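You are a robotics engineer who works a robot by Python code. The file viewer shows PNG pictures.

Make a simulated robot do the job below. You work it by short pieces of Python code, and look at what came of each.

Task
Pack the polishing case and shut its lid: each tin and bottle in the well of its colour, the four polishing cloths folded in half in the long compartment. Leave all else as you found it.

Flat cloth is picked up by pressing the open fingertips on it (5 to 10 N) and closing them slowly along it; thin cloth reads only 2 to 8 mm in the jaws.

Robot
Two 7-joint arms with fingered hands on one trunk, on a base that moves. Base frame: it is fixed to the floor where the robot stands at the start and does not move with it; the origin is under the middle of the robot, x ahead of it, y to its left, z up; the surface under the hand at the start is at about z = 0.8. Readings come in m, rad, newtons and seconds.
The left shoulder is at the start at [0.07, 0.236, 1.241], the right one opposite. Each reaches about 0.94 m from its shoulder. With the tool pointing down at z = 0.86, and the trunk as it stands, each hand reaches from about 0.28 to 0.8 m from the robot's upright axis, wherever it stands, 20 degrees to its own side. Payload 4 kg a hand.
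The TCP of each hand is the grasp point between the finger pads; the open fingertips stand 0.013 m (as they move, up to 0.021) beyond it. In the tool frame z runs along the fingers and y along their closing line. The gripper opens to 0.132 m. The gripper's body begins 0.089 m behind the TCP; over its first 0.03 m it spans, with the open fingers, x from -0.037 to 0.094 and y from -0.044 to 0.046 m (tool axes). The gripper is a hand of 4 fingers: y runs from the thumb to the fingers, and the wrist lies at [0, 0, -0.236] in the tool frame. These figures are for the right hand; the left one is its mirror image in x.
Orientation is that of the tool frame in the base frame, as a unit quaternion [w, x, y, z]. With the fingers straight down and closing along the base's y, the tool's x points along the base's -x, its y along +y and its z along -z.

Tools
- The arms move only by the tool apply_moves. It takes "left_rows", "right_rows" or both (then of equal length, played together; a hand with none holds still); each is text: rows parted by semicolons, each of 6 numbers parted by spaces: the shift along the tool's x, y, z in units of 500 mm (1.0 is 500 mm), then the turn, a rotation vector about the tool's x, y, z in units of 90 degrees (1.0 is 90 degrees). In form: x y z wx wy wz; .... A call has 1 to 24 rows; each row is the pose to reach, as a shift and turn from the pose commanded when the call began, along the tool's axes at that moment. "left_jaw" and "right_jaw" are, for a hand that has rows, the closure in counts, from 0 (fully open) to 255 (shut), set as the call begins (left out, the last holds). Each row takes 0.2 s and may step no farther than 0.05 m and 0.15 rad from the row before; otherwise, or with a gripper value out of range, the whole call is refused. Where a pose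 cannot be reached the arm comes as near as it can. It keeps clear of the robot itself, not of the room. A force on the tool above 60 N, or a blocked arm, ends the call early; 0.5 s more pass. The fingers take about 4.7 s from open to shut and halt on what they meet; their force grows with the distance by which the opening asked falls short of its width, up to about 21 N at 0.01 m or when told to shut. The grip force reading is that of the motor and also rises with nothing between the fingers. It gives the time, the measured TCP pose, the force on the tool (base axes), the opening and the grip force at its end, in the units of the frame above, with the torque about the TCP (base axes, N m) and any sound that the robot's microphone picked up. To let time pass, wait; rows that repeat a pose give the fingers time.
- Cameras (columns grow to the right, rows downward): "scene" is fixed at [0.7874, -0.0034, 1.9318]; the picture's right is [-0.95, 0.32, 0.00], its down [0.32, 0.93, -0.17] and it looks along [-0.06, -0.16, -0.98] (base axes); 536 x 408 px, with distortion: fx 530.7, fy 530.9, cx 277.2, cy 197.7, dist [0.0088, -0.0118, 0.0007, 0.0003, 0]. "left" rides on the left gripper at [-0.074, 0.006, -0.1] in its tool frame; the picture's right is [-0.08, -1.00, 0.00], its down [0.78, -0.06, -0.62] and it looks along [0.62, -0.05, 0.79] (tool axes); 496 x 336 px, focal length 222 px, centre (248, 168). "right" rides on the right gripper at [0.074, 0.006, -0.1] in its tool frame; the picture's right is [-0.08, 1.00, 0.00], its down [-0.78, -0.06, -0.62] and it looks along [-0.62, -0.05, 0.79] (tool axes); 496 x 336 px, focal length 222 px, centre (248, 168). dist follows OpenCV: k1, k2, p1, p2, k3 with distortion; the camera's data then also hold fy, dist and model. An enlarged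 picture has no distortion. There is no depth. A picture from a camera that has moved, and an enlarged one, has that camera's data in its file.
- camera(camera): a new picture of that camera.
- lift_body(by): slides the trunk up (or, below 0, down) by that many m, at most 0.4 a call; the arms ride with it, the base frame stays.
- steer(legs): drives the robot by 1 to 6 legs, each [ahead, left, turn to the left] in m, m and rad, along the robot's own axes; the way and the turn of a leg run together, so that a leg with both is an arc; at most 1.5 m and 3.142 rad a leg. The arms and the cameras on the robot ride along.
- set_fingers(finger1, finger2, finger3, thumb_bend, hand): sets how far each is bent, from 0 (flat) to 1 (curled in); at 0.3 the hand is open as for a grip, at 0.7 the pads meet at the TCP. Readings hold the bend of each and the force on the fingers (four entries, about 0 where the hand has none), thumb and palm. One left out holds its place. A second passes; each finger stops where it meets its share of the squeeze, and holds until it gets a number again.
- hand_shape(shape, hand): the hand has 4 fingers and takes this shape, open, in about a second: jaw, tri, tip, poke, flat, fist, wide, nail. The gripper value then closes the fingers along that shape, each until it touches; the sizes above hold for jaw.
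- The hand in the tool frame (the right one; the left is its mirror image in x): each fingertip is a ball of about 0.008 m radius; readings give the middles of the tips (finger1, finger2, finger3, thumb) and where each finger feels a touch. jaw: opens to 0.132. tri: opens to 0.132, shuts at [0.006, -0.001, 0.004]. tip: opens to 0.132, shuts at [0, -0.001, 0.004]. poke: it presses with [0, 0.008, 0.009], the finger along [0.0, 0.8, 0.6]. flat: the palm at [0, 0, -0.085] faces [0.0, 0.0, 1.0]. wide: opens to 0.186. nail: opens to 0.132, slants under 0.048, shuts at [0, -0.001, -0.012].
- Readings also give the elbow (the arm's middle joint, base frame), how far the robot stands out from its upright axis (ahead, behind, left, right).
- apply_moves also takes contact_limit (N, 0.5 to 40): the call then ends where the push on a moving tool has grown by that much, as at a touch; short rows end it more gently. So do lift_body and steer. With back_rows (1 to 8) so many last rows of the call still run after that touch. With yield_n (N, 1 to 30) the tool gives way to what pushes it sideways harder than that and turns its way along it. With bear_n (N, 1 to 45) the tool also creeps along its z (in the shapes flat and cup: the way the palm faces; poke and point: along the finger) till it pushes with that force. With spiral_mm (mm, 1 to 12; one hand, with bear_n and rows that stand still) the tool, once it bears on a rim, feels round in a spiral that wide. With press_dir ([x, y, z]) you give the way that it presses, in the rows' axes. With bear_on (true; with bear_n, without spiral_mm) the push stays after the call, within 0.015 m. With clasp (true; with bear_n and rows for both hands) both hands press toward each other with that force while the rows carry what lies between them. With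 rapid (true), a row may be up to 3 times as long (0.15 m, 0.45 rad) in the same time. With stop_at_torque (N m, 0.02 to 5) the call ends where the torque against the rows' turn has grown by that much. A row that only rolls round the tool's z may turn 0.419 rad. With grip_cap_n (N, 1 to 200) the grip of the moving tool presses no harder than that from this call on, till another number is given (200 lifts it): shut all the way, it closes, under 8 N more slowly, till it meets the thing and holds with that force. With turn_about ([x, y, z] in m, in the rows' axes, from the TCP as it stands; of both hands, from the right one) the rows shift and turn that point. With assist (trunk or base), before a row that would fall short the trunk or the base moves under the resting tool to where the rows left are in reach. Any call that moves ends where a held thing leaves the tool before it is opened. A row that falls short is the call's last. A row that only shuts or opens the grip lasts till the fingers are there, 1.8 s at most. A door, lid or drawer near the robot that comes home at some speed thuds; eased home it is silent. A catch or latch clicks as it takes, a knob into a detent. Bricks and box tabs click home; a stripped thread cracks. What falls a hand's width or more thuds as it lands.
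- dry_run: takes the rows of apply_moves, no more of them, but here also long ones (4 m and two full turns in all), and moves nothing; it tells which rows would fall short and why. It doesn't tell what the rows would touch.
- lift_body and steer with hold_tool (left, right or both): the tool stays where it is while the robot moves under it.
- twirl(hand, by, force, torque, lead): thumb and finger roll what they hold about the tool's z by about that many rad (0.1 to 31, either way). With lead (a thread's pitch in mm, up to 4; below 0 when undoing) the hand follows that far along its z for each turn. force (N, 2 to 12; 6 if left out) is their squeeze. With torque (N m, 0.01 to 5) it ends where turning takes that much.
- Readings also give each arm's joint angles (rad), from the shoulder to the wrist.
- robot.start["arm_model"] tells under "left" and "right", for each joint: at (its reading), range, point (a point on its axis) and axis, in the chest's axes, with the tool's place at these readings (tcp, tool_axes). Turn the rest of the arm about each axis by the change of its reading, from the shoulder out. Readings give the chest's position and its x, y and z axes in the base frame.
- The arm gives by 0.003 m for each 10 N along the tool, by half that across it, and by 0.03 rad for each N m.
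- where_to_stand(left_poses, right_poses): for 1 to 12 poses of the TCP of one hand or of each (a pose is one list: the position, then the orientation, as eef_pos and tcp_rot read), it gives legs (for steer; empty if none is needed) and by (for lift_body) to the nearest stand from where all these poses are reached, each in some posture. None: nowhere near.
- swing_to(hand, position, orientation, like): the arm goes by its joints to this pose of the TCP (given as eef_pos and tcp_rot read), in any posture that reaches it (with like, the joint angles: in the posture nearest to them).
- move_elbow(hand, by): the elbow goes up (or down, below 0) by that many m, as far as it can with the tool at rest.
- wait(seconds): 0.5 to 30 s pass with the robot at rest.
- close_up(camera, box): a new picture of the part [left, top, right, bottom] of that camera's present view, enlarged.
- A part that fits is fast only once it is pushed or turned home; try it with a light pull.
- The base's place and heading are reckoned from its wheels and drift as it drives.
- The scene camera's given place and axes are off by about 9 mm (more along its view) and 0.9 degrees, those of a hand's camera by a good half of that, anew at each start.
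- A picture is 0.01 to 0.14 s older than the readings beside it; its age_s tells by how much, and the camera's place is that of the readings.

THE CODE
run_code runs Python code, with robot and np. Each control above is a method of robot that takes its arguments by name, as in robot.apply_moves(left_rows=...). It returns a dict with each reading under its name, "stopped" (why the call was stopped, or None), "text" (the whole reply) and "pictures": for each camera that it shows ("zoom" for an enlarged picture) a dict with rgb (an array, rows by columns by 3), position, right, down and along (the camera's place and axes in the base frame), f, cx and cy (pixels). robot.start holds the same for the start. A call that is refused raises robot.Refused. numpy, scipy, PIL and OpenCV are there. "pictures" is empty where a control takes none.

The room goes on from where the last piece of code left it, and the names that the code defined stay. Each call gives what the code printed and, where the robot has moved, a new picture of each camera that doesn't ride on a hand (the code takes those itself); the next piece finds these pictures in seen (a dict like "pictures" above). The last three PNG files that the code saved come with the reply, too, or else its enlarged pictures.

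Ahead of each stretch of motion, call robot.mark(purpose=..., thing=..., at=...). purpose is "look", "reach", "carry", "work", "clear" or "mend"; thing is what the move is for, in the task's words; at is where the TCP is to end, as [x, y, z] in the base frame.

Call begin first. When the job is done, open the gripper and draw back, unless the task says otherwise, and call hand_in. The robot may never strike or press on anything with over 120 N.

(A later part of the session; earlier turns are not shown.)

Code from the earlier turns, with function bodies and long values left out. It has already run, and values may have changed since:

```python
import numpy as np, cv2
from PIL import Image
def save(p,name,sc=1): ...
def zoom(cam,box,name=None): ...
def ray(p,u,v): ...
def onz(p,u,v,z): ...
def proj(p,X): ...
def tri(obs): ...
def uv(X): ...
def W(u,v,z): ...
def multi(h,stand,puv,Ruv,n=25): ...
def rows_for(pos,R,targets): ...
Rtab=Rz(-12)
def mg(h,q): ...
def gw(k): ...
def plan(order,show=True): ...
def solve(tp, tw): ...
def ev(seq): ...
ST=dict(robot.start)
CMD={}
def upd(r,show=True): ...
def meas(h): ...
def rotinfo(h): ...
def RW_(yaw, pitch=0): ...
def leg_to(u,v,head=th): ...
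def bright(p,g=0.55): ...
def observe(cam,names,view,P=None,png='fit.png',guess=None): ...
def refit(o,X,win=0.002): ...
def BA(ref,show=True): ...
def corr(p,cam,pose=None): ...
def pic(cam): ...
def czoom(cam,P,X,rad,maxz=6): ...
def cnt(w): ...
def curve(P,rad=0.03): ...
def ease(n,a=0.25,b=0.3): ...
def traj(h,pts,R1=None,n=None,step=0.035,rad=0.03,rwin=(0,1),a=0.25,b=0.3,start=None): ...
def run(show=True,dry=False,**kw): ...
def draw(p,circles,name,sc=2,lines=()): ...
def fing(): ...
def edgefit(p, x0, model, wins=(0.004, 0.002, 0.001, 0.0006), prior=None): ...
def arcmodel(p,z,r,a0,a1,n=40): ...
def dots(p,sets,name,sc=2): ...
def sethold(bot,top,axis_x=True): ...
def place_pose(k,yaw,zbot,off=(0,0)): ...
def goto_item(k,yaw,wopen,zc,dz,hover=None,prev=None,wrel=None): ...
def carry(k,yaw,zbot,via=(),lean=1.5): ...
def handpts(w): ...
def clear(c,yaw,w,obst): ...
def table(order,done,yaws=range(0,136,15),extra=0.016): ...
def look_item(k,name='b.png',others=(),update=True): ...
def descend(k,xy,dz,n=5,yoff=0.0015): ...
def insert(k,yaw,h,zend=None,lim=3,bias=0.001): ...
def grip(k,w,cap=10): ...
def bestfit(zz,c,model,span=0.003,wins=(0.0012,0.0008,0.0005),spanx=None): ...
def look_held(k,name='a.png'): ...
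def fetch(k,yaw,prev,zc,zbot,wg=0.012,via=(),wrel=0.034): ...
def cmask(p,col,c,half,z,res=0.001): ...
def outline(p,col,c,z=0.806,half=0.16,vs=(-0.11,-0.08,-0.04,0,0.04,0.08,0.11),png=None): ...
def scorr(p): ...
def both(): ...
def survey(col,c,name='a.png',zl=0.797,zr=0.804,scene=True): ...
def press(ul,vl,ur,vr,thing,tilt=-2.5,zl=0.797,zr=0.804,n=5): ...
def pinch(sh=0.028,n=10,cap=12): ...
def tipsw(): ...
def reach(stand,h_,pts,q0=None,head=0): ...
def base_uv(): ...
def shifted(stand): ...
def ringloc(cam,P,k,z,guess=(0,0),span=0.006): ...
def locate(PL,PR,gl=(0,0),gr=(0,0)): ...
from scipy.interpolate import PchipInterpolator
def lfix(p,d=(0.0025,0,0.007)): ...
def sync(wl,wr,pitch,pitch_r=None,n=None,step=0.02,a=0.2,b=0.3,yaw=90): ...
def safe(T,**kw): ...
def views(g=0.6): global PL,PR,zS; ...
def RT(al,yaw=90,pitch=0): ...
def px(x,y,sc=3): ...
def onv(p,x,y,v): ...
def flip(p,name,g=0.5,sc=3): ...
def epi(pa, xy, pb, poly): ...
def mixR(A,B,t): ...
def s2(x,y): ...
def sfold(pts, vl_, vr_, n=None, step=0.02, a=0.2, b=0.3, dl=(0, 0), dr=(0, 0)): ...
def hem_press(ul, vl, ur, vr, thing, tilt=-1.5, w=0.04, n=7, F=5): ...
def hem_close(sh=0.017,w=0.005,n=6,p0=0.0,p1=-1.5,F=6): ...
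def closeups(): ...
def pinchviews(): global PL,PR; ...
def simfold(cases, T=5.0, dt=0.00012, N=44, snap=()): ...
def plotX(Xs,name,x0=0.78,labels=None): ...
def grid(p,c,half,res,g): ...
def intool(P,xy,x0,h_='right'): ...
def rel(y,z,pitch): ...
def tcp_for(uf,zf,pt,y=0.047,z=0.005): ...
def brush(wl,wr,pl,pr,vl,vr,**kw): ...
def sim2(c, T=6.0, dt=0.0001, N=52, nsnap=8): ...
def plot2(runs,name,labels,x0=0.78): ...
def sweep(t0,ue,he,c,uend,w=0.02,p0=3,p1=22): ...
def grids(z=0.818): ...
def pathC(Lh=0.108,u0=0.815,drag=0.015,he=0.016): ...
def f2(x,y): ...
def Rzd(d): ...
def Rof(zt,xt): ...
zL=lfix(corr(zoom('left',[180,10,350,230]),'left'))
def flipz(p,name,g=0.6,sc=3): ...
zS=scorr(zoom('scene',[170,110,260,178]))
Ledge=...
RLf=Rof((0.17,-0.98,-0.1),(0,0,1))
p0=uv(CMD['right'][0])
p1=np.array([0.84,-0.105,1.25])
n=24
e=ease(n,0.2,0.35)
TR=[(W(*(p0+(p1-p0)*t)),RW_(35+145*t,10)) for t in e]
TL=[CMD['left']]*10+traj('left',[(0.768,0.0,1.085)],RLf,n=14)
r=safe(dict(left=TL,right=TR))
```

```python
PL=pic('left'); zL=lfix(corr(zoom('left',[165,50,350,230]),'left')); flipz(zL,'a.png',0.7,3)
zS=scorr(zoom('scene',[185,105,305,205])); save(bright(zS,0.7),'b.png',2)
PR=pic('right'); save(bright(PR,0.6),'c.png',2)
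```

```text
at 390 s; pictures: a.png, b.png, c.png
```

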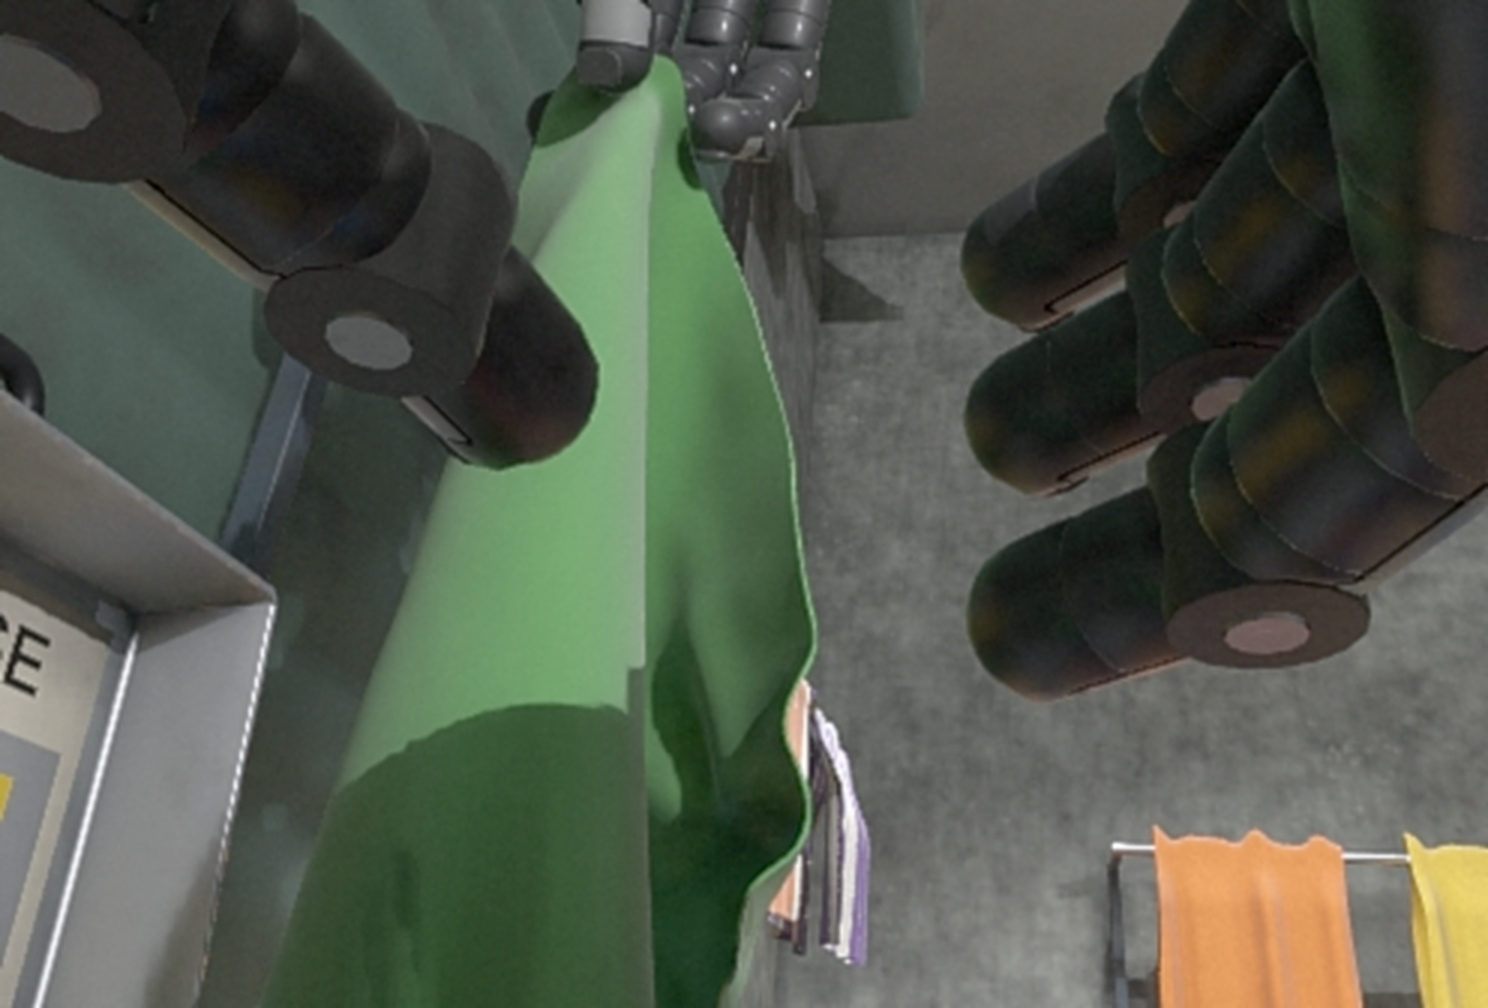

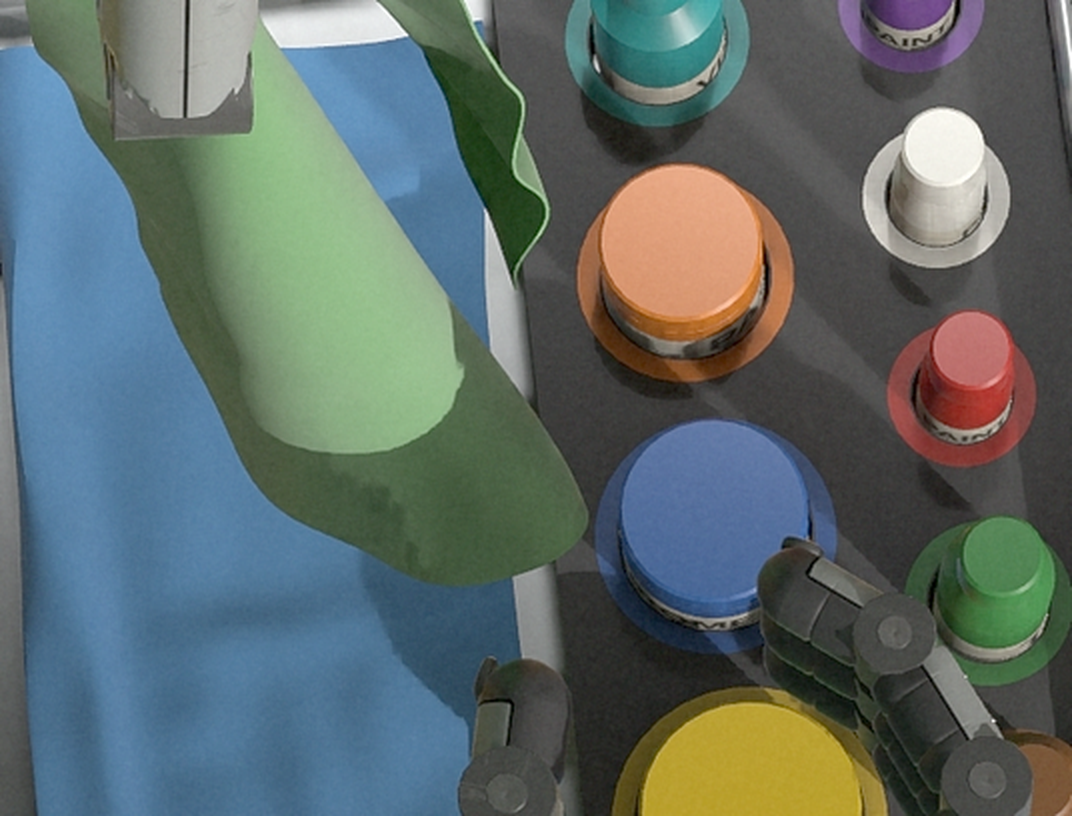

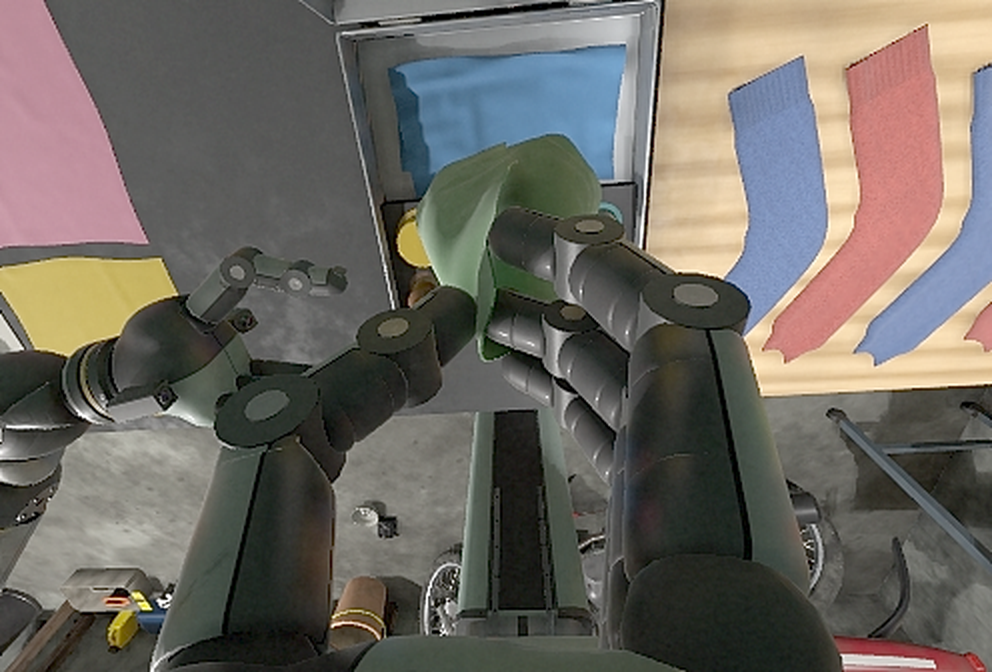

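```python
zL2=lfix(corr(zoom('left',[195,10,300,110]),'left')); flipz(zL2,'a.png',0.5,2)
zS2=scorr(zoom('scene',[205,85,275,150])); save(bright(zS2,0.6),'b.png',2)
Ledge=[px(*p) for p in [(690,150),(740,260),(780,400),(800,540),(815,640),(790,720),(805,800),(795,860),(752,890),(745,930),(730,1000)]]
for q in [(470,20),(520,100),(517,165),(547,210),(540,235),(520,260),(515,280)]:
    print(q,epi(zS,s2(*q),zL,Ledge))
Sedge=[s2(*p) for p in [(455,0),(470,20),(520,100),(517,165),(547,210),(540,235),(520,260),(515,280)]]
for q in [(780,400),(800,540),(815,640),(790,720),(805,800),(795,860),(752,890)]:
    print(q,epi(zL,px(*q),zS,Sedge))
```

```text
(470, 20) (array([ 0.7953, -0.1264,  1.1374]), np.float64(0.0))
(520, 100) (array([ 0.7882, -0.1192,  1.1083]), np.float64(0.0))
(517, 165) (array([ 0.7897, -0.1004,  1.1255]), np.float64(0.0))
(547, 210) (array([ 0.7864, -0.1098,  1.0644]), np.float64(0.0))
(540, 235) (array([ 0.7885, -0.1057,  1.0609]), np.float64(0.0))
(520, 260) (array([ 0.7937, -0.1053,  1.046 ]), np.float64(0.0))
(515, 280) (array([ 0.7919, -0.0718,  1.1443]), np.float64(0.0))
(780, 400) (array([ 0.7893, -0.0799,  1.1353]), np.float64(0.0))
(800, 540) (array([ 0.7892, -0.1064,  1.12  ]), np.float64(0.0))
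(815, 640) (array([ 0.788 , -0.1203,  1.1054]), np.float64(0.0003))
(790, 720) (array([ 0.7872, -0.1003,  1.0843]), np.float64(0.0))
(805, 800) (array([ 0.7894, -0.1303,  1.0779]), np.float64(0.0))
(795, 860) (array([ 0.7921, -0.1387,  1.0688]), np.float64(0.0))
(752, 890) (array([ 0.7919, -0.1032,  1.0578]), np.float64(0.0))
at 390 s; pictures: a.png, b.png
```

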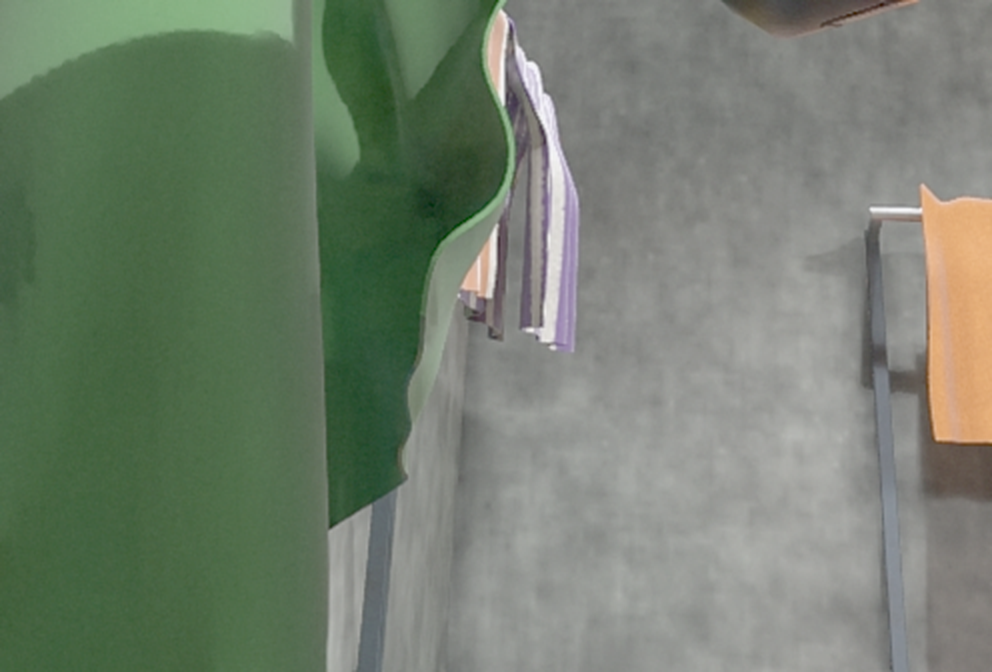

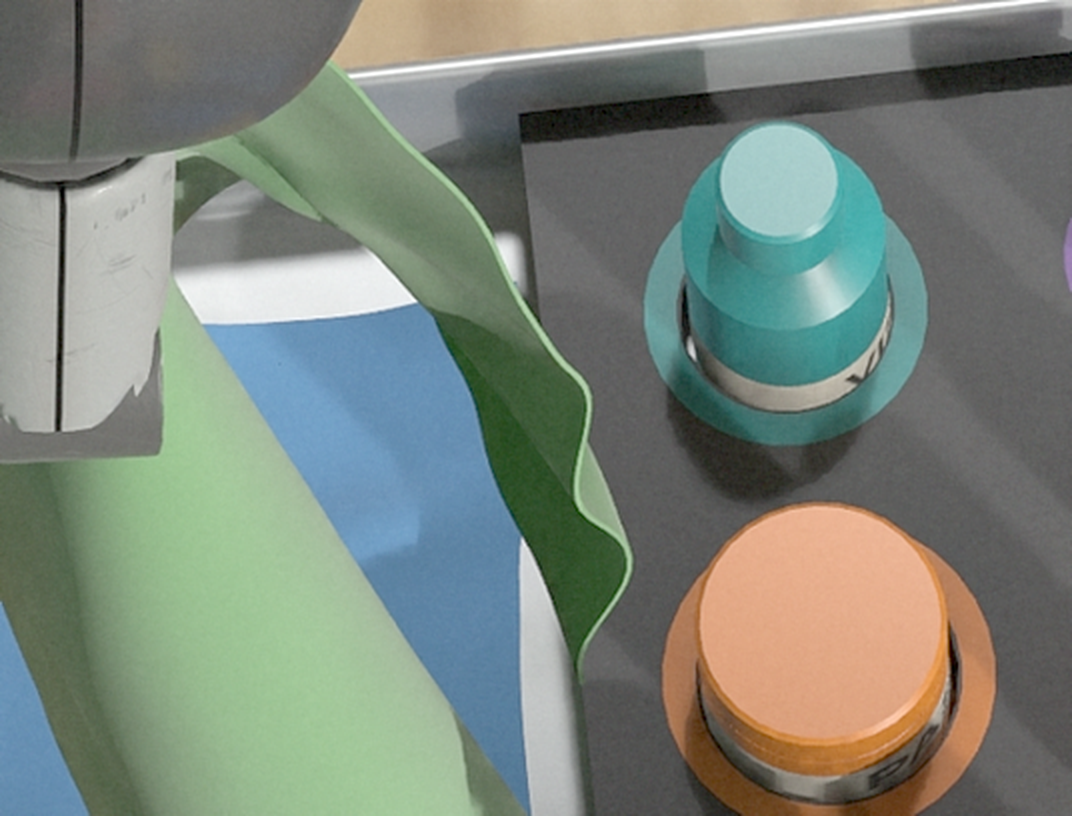

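```python
for a,b in [((588,400),(815,640)),((577,500),(790,720)),((630,565),(807,815)),((582,650),(755,885)),((582,680),(752,892))]:
    X,e=tri([(zS2,*s2(*a)),(zL,*px(*b))]); print(uv(X),e)
for a,b in [((582,680),(440,245)),((582,650),(450,238)),((630,565),(512,160))]:
    X,e=tri([(zS2,*s2(*a)),(zL2,*f2(*b))]); print(uv(X),e)
for q in [(425,310),(410,410),(404,475)]:
    print(q,epi(zL2,f2(*q),zS2,[s2(*p) for p in [(582,680),(560,610),(520,530),(490,470),(470,380),(430,310),(370,245),(300,210),(240,180)]]))
print(Rtab.T@CMD['left'][1])
```

```text
[ 0.7871 -0.1206  1.1054] [0.0006, 0.0006]
[ 0.7898 -0.1131  1.0879] [0.0, 0.0]
[ 0.7845 -0.1088  1.0708] [0.0003, 0.0003]
[ 0.7917 -0.1017  1.0583] [0.0006, 0.0006]
[ 0.7917 -0.0981  1.0567] [0.001, 0.001]
[ 0.7917 -0.0974  1.059 ] [0.001, 0.001]
[ 0.7912 -0.1011  1.0606] [0.001, 0.001]
[ 0.784  -0.1084  1.0725] [0.0001, 0.0001]
(425, 310) (array([ 0.7947, -0.1093,  1.0526]), np.float64(0.0001))
(410, 410) (array([ 0.8039, -0.1446,  1.0429]), np.float64(0.0))
(404, 475) (array([ 0.7997, -0.1272,  1.0337]), np.float64(0.0))
[[ 0.0171 -0.9853  0.1701]
 [-0.0986 -0.1709 -0.9803]
 [ 0.995  -0.     -0.1   ]]
at 390 s; pictures: none, as the robot has not moved
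```

```python
p,R=meas('left'); tips=[p+R@np.array(t)+W(0.0025,0,0.007) for t in ST['left_fingertips']]
im=cv2.resize(bright(zS,0.6)['rgb'],None,fx=2,fy=2)
for t in tips:
    q=2*proj(zS,t[None])[0]+0.5; rad=0.008*zS['f']/((t-zS['position'])@zS['along'])*2
    cv2.circle(im,(int(q[0]),int(q[1])),int(rad),(255,255,0),1)
Image.fromarray(im).save('a.png')
for q in [(648,400),(645,600),(645,800),(652,1000)]:
    print(q,epi(zL,px(*q),zS,[s2(*p) for p in [(230,-20),(258,20),(450,300),(585,510)]]))
for q in [(180,0),(200,200),(260,400),(350,450),(450,560)]:
    print(q,[uv(onz(zS,*s2(*q),z_)).round(3) for z_ in(1.15,1.1,1.05,1.0)])
```

```text
(648, 400) (array([ 0.8227, -0.1035,  1.1498]), np.float64(0.0))
(645, 600) (array([ 0.8151, -0.0978,  1.1045]), np.float64(0.0))
(645, 800) (array([ 0.8075, -0.0901,  1.0682]), np.float64(0.0))
(652, 1000) (array([ 0.7984, -0.0768,  1.0392]), np.float64(0.0))
(180, 0) [array([ 0.849, -0.132,  1.15 ]), array([ 0.854, -0.151,  1.1  ]), array([ 0.86, -0.17,  1.05]), array([ 0.865, -0.189,  1.   ])]
(200, 200) [array([ 0.849, -0.093,  1.15 ]), array([ 0.854, -0.109,  1.1  ]), array([ 0.86 , -0.125,  1.05 ]), array([ 0.865, -0.141,  1.   ])]
(260, 400) [array([ 0.841, -0.053,  1.15 ]), array([ 0.846, -0.066,  1.1  ]), array([ 0.851, -0.08 ,  1.05 ]), array([ 0.856, -0.094,  1.   ])]
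(350, 450) [array([ 0.826, -0.041,  1.15 ]), array([ 0.829, -0.054,  1.1  ]), array([ 0.833, -0.067,  1.05 ]), array([ 0.837, -0.08 ,  1.   ])]
(450, 560) [array([ 0.809, -0.018,  1.15 ]), array([ 0.812, -0.03 ,  1.1  ]), array([ 0.815, -0.041,  1.05 ]), array([ 0.818, -0.053,  1.   ])]
at 390 s; pictures: a.png
```

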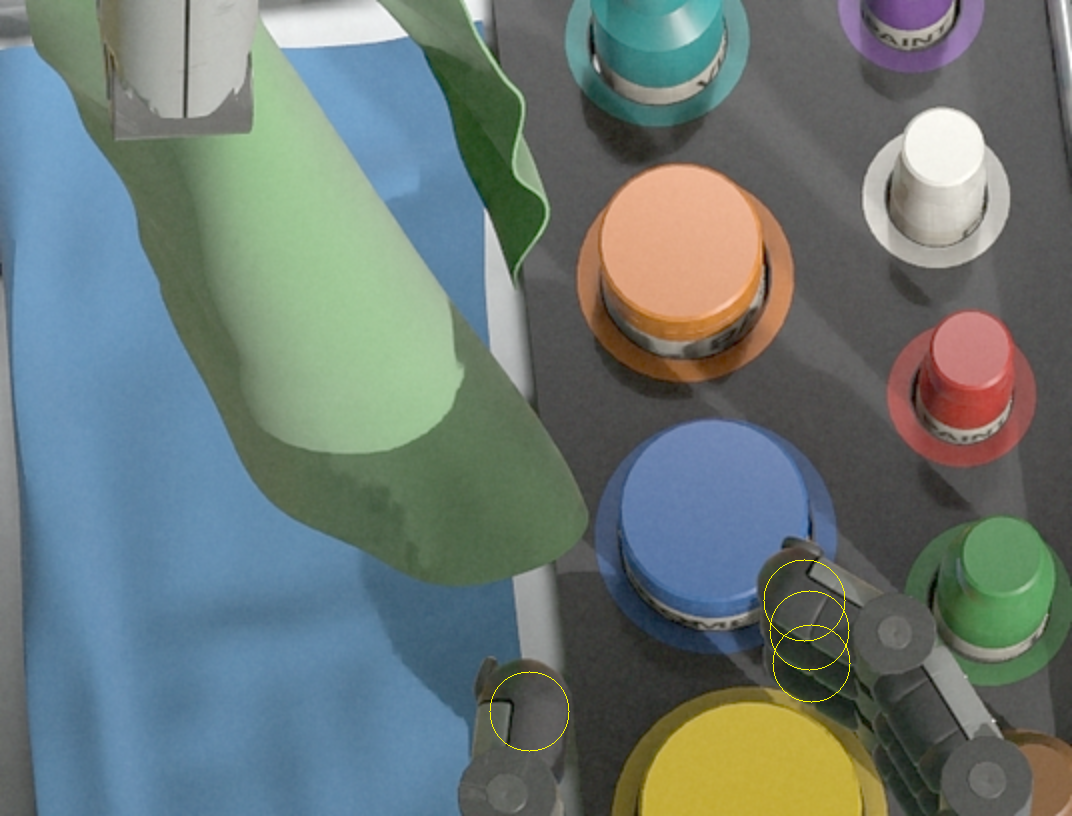

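```python
e2=np.array([-0.09,-0.41,0.91]); RLg=Rof((0.6,-0.72,-0.265),e2); ztl=uv(RLg[:,2]); print(Rtab.T@RLg)
LO=np.array([-0.0025,0.002,-0.007])
Pp=np.array([0.7905,-0.124,1.0795]); tcp=Pp-0.0045*ztl+LO
din=np.array([0.3,-0.87,-0.39])
pre=tcp-0.032*din; print(tcp,pre)
robot.mark(purpose='reach',thing='green polishing cloth',at=list(W(*tcp)))
r=safe(dict(left=traj('left',[(0.762,-0.05,1.088),pre],RLg,n=10,rad=0.03,rwin=(0,0.8),a=0.25,b=0.45)),left_jaw=cnt(0.023))
PL=pic('left'); zL=lfix(corr(zoom('left',[185,75,325,210]),'left')); flipz(zL,'a.png',0.6,2)
zS=scorr(zoom('scene',[205,95,295,165])); save(bright(zS,0.6),'b.png',2)
```

```text
[[-0.0898 -0.7826  0.616 ]
 [-0.4091 -0.535  -0.7392]
 [ 0.9081 -0.3184 -0.2721]]
[ 0.7852 -0.1187  1.0737] [ 0.7756 -0.0908  1.0862]
   left [ 0.7754 -0.0901  1.0865] F [-0.1, 0.9, 0.9] w 0.0228 g 0.0 ff [0.1, 0.1, 0.0, 0.0, 0.0, 0.1]
   right [ 0.8386 -0.1052  1.2492] F [-1.4, 0.8, 0.4] w 0.017 g 0.0 ff [0.0, 0.0, 0.0, 0.1, 0.1, 0.1]
None 392.0
at 392 s; pictures: scene, a.png, b.png
```

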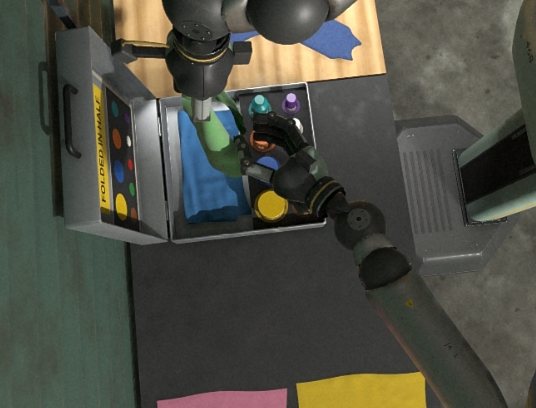

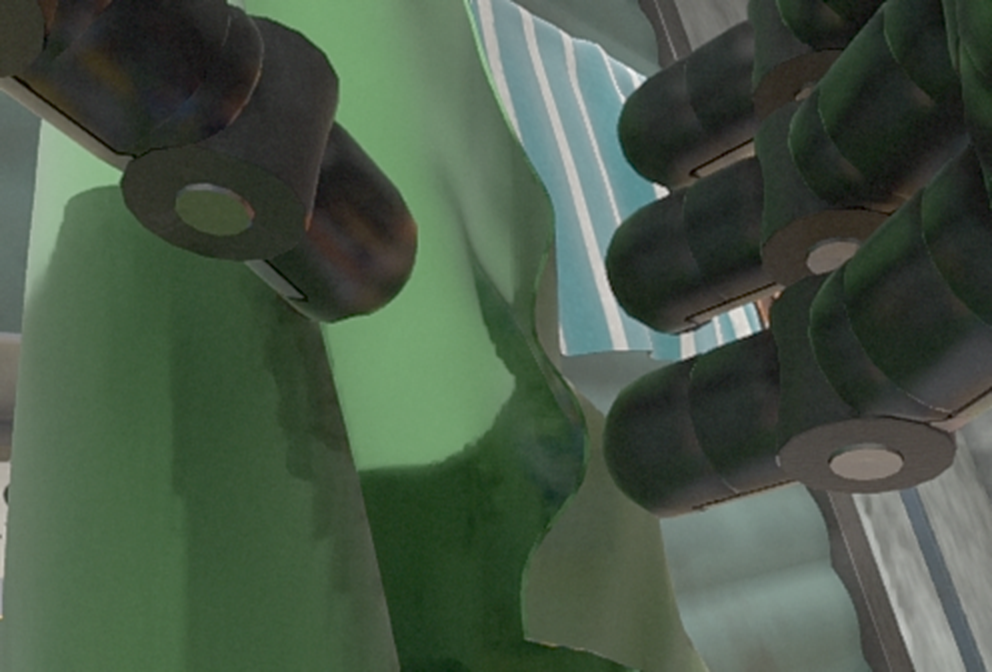

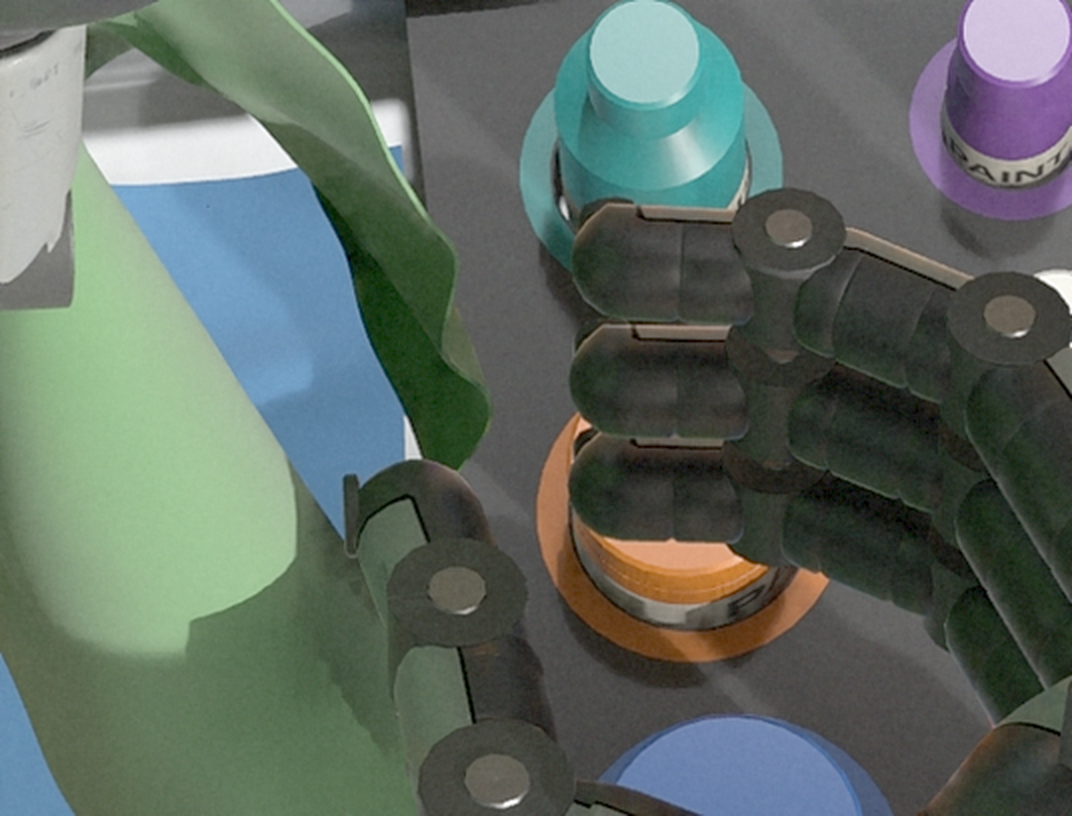

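```python
for a,b in [((456,260),(555,215)),((443,345),(535,310)),((490,405),(585,440))]:
    X,e=tri([(zS,*s2(*a)),(zL,*f2(*b))]); print(uv(X),e)
X,e=tri([(zL2,*f2(440,245)),(zL,*f2(525,638))]); print('corner',uv(X),e)
X,e=tri([(zL2,*f2(512,160)),(zL,*f2(585,440))]); print('bump2',uv(X),e)
X,e=tri([(zL2,*f2(485,55)),(zL,*f2(535,310))]); print('dip',uv(X),e)
```

```text
[ 0.7884 -0.12    1.1051] [0.0003, 0.0003]
[ 0.7918 -0.1128  1.0907] [0.0001, 0.0001]
[ 0.7869 -0.1093  1.0709] [0.0004, 0.0004]
corner [ 0.7862 -0.0832  1.0532] [0.0036, 0.0036]
bump2 [ 0.7823 -0.1005  1.07  ] [0.0007, 0.0007]
dip [ 0.7887 -0.1078  1.088 ] [0.001, 0.001]
at 392 s; pictures: none, as the robot has not moved
```

```python
tcp2=tcp+np.array([0.002,0,0])
r=safe(dict(left=traj('left',[pre+0.4*(tcp2-pre)+np.array([0.002,0.001,0]),tcp2],n=5,rad=0.01,a=0.2,b=0.5)))
PL=pic('left'); zL=lfix(corr(zoom('left',[185,75,325,210]),'left')); flipz(zL,'a.png',0.6,2)
zS=scorr(zoom('scene',[205,85,295,155])); save(bright(zS,0.6),'b.png',2)
```

```text
left [ 0.7864 -0.118   1.0736] F [0.0, 1.1, 1.0] w 0.0227 g 0.1 ff [0.0, 0.0, 0.0, 0.0, 0.0, 0.0]
   right [ 0.8385 -0.1052  1.2493] F [-1.3, 0.8, 0.4] w 0.017 g 0.1 ff [0.1, 0.0, 0.0, 0.0, 0.0, 0.0]
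None 393.5
at 394 s; pictures: scene, a.png, b.png
```

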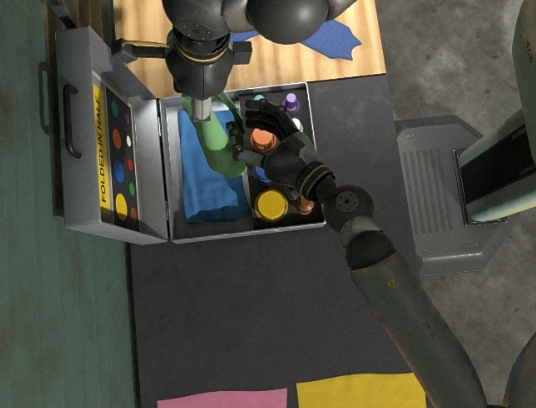

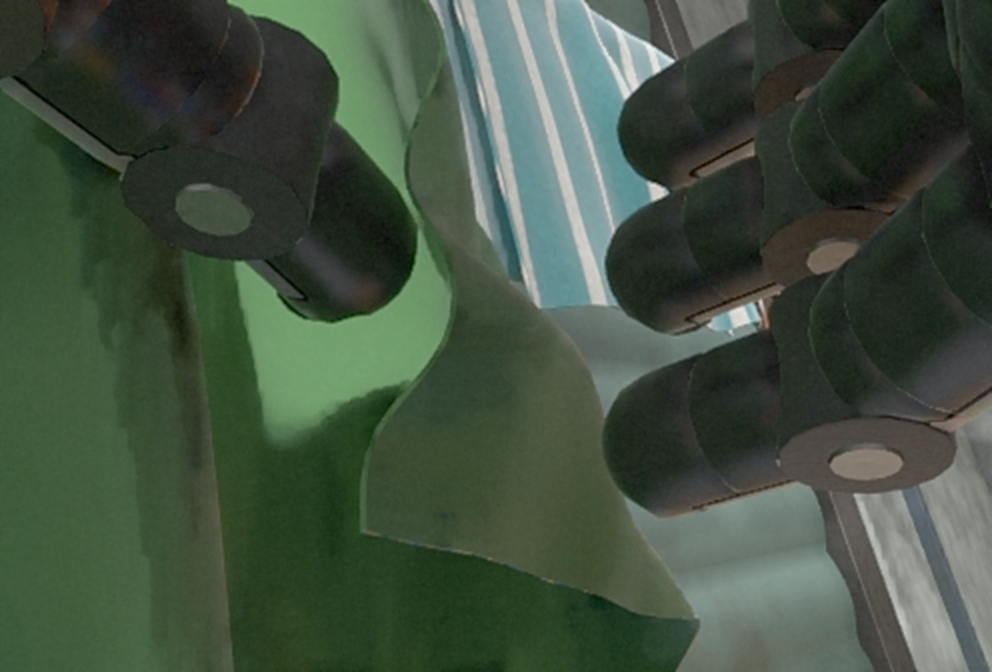

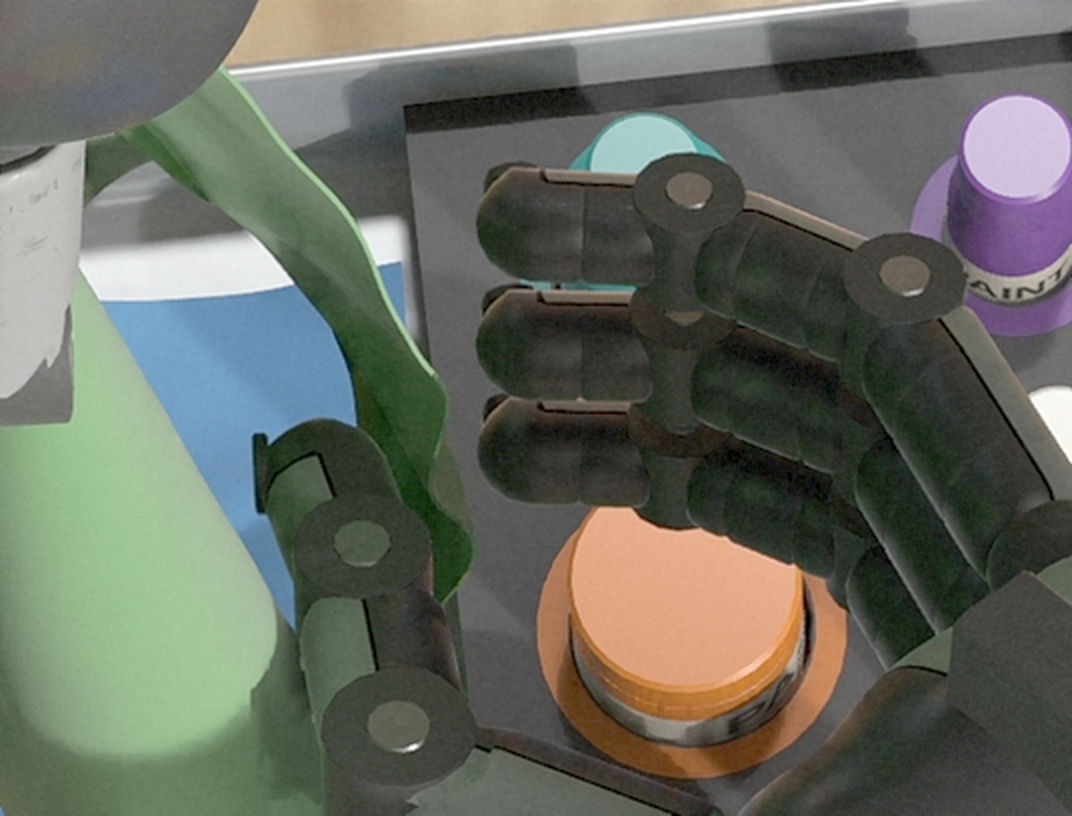

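```python
robot.mark(purpose='work',thing='green polishing cloth',at=list(CMD['left'][0]))
r=upd(robot.set_fingers(finger1=0.67,finger2=0.76,finger3=0.67,thumb_bend=0.74,hand='left'),False); both(); tipsw(); print(r['left_bend'],r['left_fingertips'])
PL=pic('left'); zL=lfix(corr(zoom('left',[185,75,325,210]),'left')); flipz(zL,'a.png',0.6,2)
zS=scorr(zoom('scene',[205,85,295,155])); save(bright(zS,0.6),'b.png',2)
```

```text
left [ 0.7866 -0.1181  1.0737] F [0.2, 1.2, 1.1] w 0.0168 g 0.0 ff [0.1, 0.1, 0.0, 0.0, 0.1, 0.0]
   right [ 0.8385 -0.1054  1.2493] F [-1.3, 0.7, 0.4] w 0.017 g 0.1 ff [0.0, 0.1, 0.0, 0.1, 0.1, 0.1]
left finger2 [ 0.7815 -0.124   1.0703] thumb [ 0.7952 -0.1151  1.0754]
right finger2 [ 0.8385 -0.1132  1.2465] thumb [ 0.8394 -0.0959  1.2475]
[0.67, 0.71, 0.67, 0.69] [[-0.0233, 0.0129, 0.0041], [-0.0003, 0.0082, 0.0021], [0.023, 0.0125, 0.0066], [-0.0004, -0.009, 0.0026]]
at 396 s; pictures: scene, a.png, b.png
```

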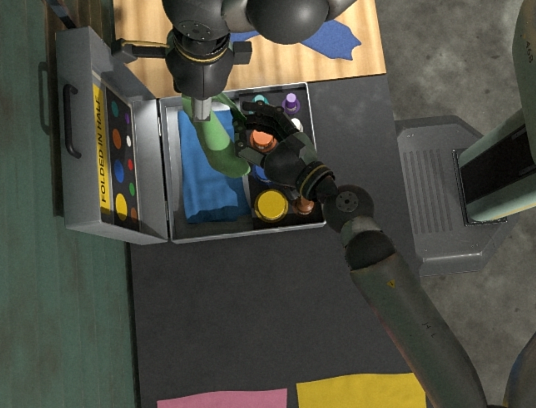

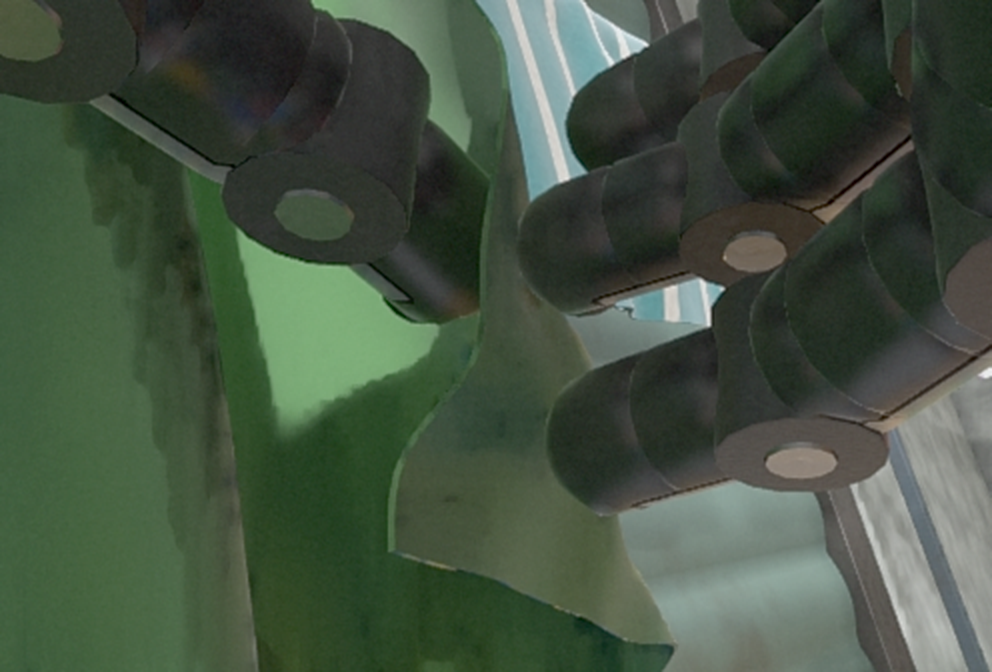

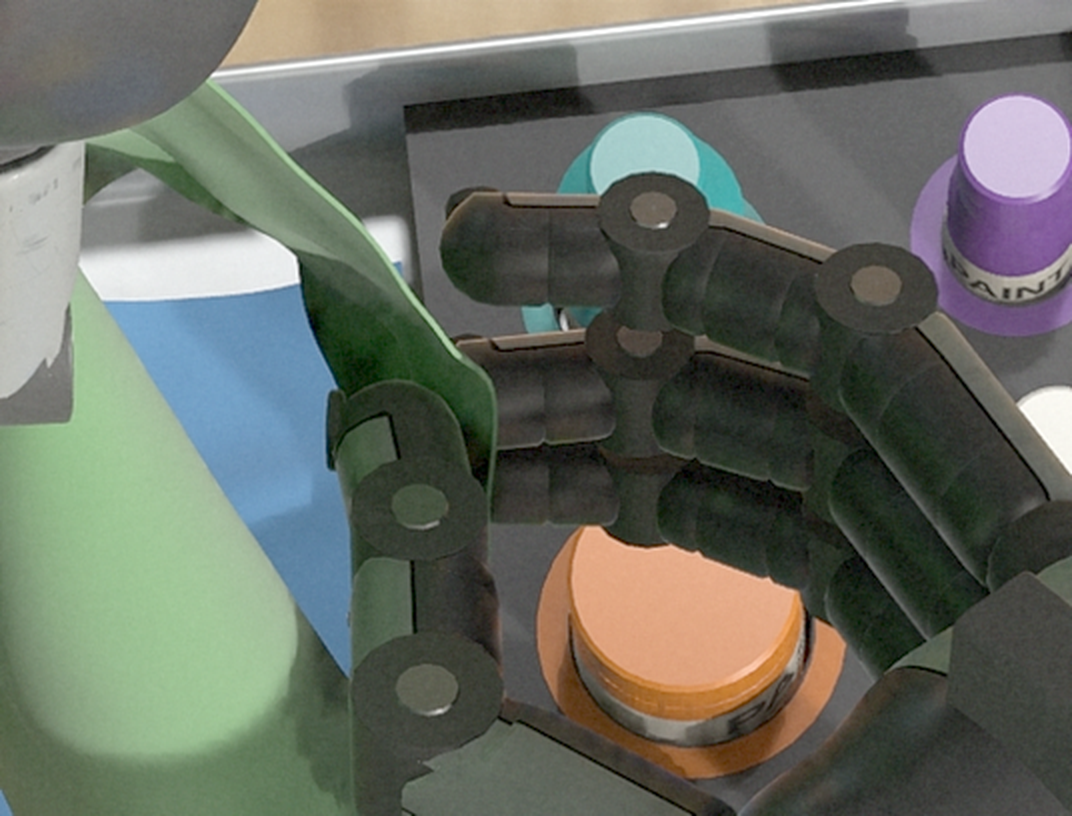

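```python
pl0,RL0=CMD['left']; pr0,RR0=CMD['right']
n=20; e=ease(n,0.2,0.4)
fr=PchipInterpolator([0,0.5,1],np.array([uv(pr0),(0.836,-0.165,1.228),(0.828,-0.205,1.13)]))
fl=PchipInterpolator([0,0.5,1],np.array([uv(pl0),(0.797,-0.05,1.115),(0.827,-0.023,1.123)]))
T=dict(left=[(W(*fl(t)),mixR(RL0,RW_(90,0),t)) for t in e],right=[(W(*fr(t)),mixR(RR0,RW_(90,0),t)) for t in e])
print([round(float(np.linalg.norm(a[0]+W(0.0025,0,0.007)-b[0])),3) for a,b in zip(T['left'],T['right'])])
robot.mark(purpose='carry',thing='green polishing cloth',at=list(T['right'][-1][0]))
r=safe(T); print(r['left_joint angles'],r['right_joint angles'])
```

```text
[0.176, 0.172, 0.167, 0.162, 0.157, 0.155, 0.155, 0.157, 0.161, 0.164, 0.166, 0.168, 0.17, 0.172, 0.175, 0.177, 0.179, 0.181, 0.182, 0.182]
   left [ 0.8263 -0.0219  1.1233] F [0.2, -0.7, -0.2] w 0.017 g 0.0 ff [0.1, 0.0, 0.0, 0.0, 0.0, 0.0]
   right [ 0.8274 -0.2043  1.1307] F [-0.9, 1.9, 0.6] w 0.017 g 0.1 ff [0.1, 0.0, 0.1, 0.0, 0.0, 0.1]
None 401.2
[2.288, 0.023, -2.363, 1.168, -1.169, 0.944, -0.52] [2.264, 0.052, -2.311, 1.124, -1.286, 0.906, -0.641]
at 401 s; pictures: scene
```

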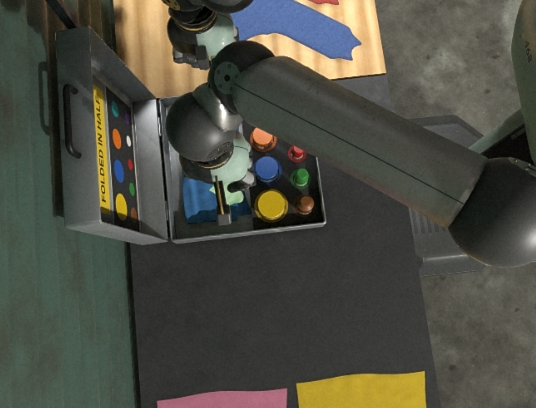

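```python
views()
```

```text
at 402 s; pictures: b.png, c.png, a.png
```

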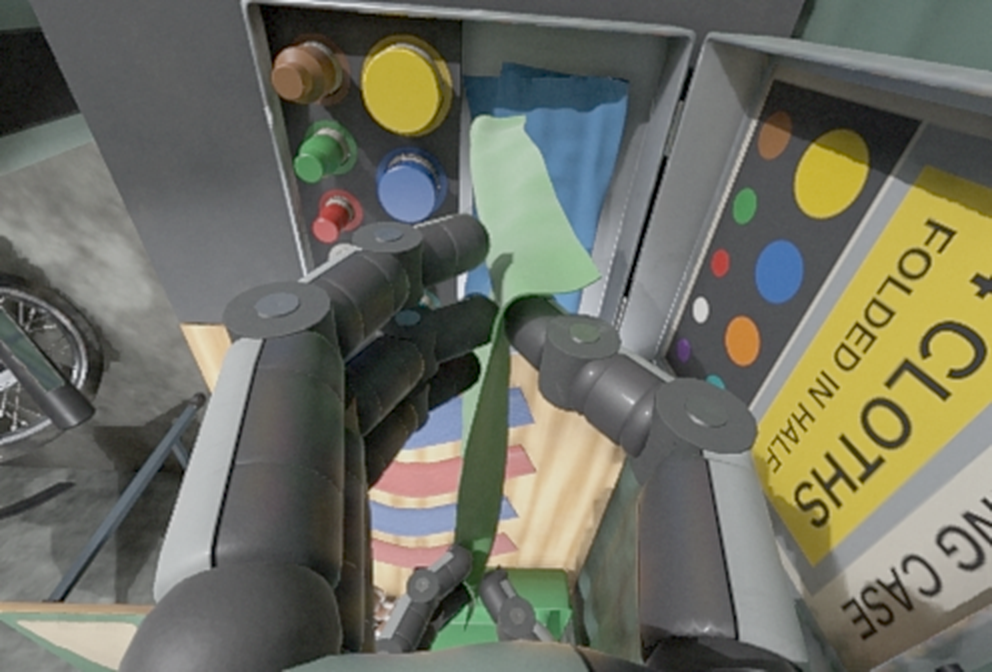

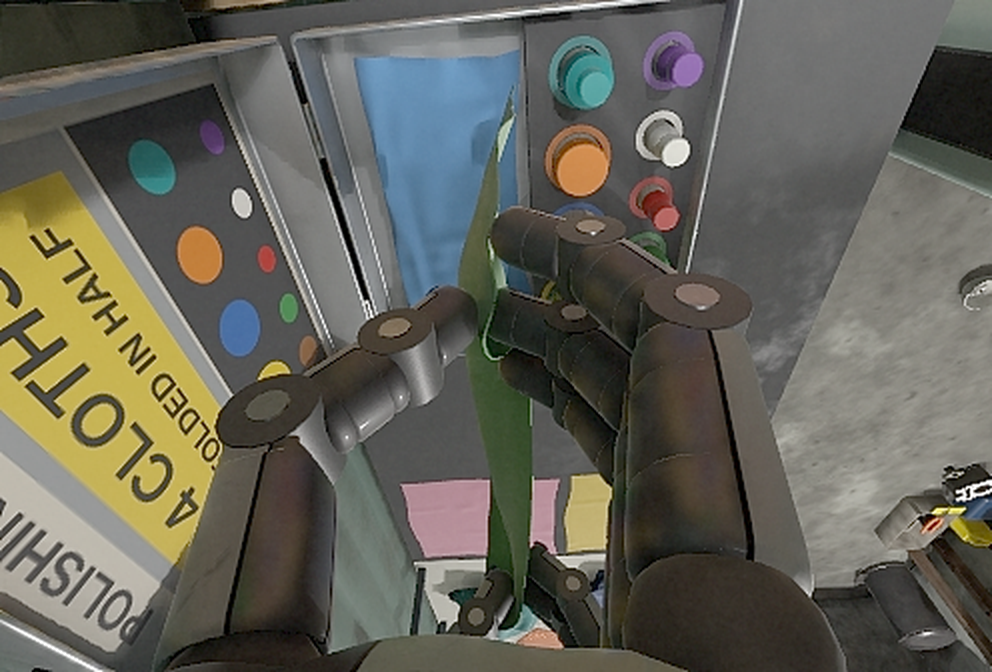

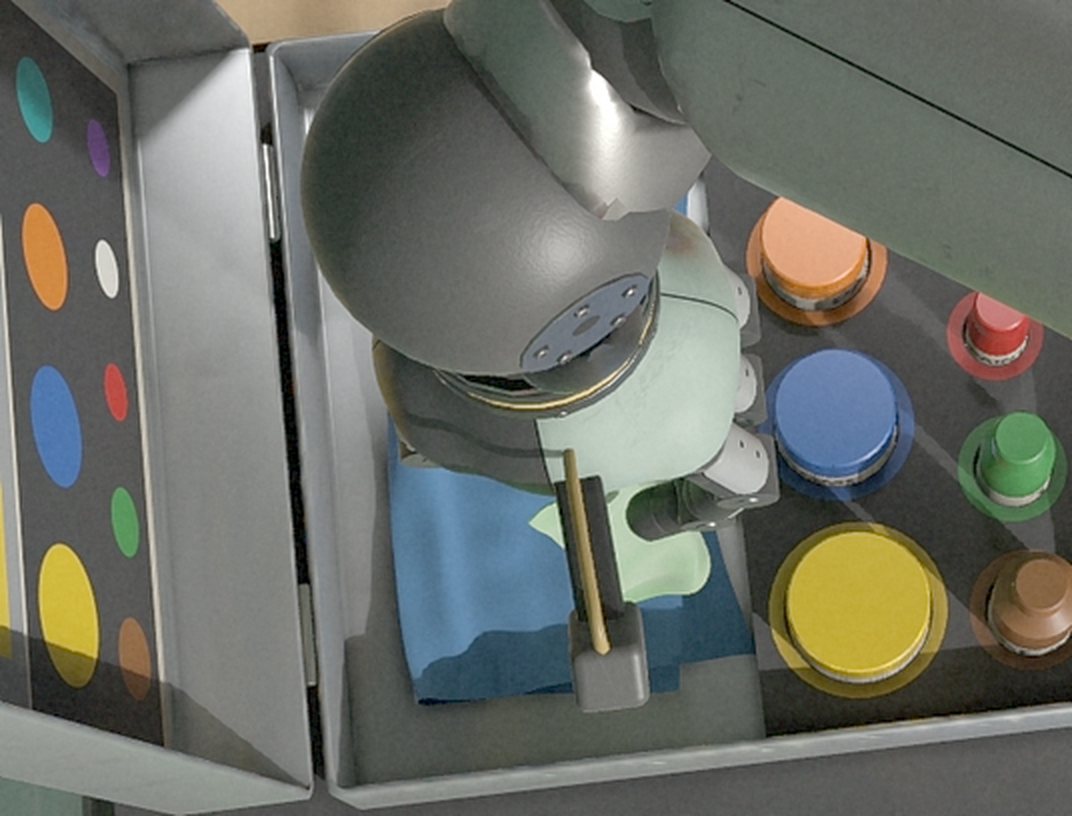

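```python
zL=lfix(corr(zoom('left',[185,40,325,175]),'left')); save(bright(zL,0.8),'a.png',2)
zR=corr(zoom('right',[185,25,325,175]),'right'); save(bright(zR,0.6),'b.png',2)
zR4=corr(zoom('right',[200,200,310,330]),'right'); zL4=lfix(corr(zoom('left',[190,200,300,330]),'left'))
Image.fromarray(np.hstack([bright(zL4,0.5)['rgb'],bright(zR4,0.5)['rgb']])).resize((1488,504),Image.LANCZOS).save('c.png')
```

```text
at 402 s; pictures: a.png, b.png, c.png
```

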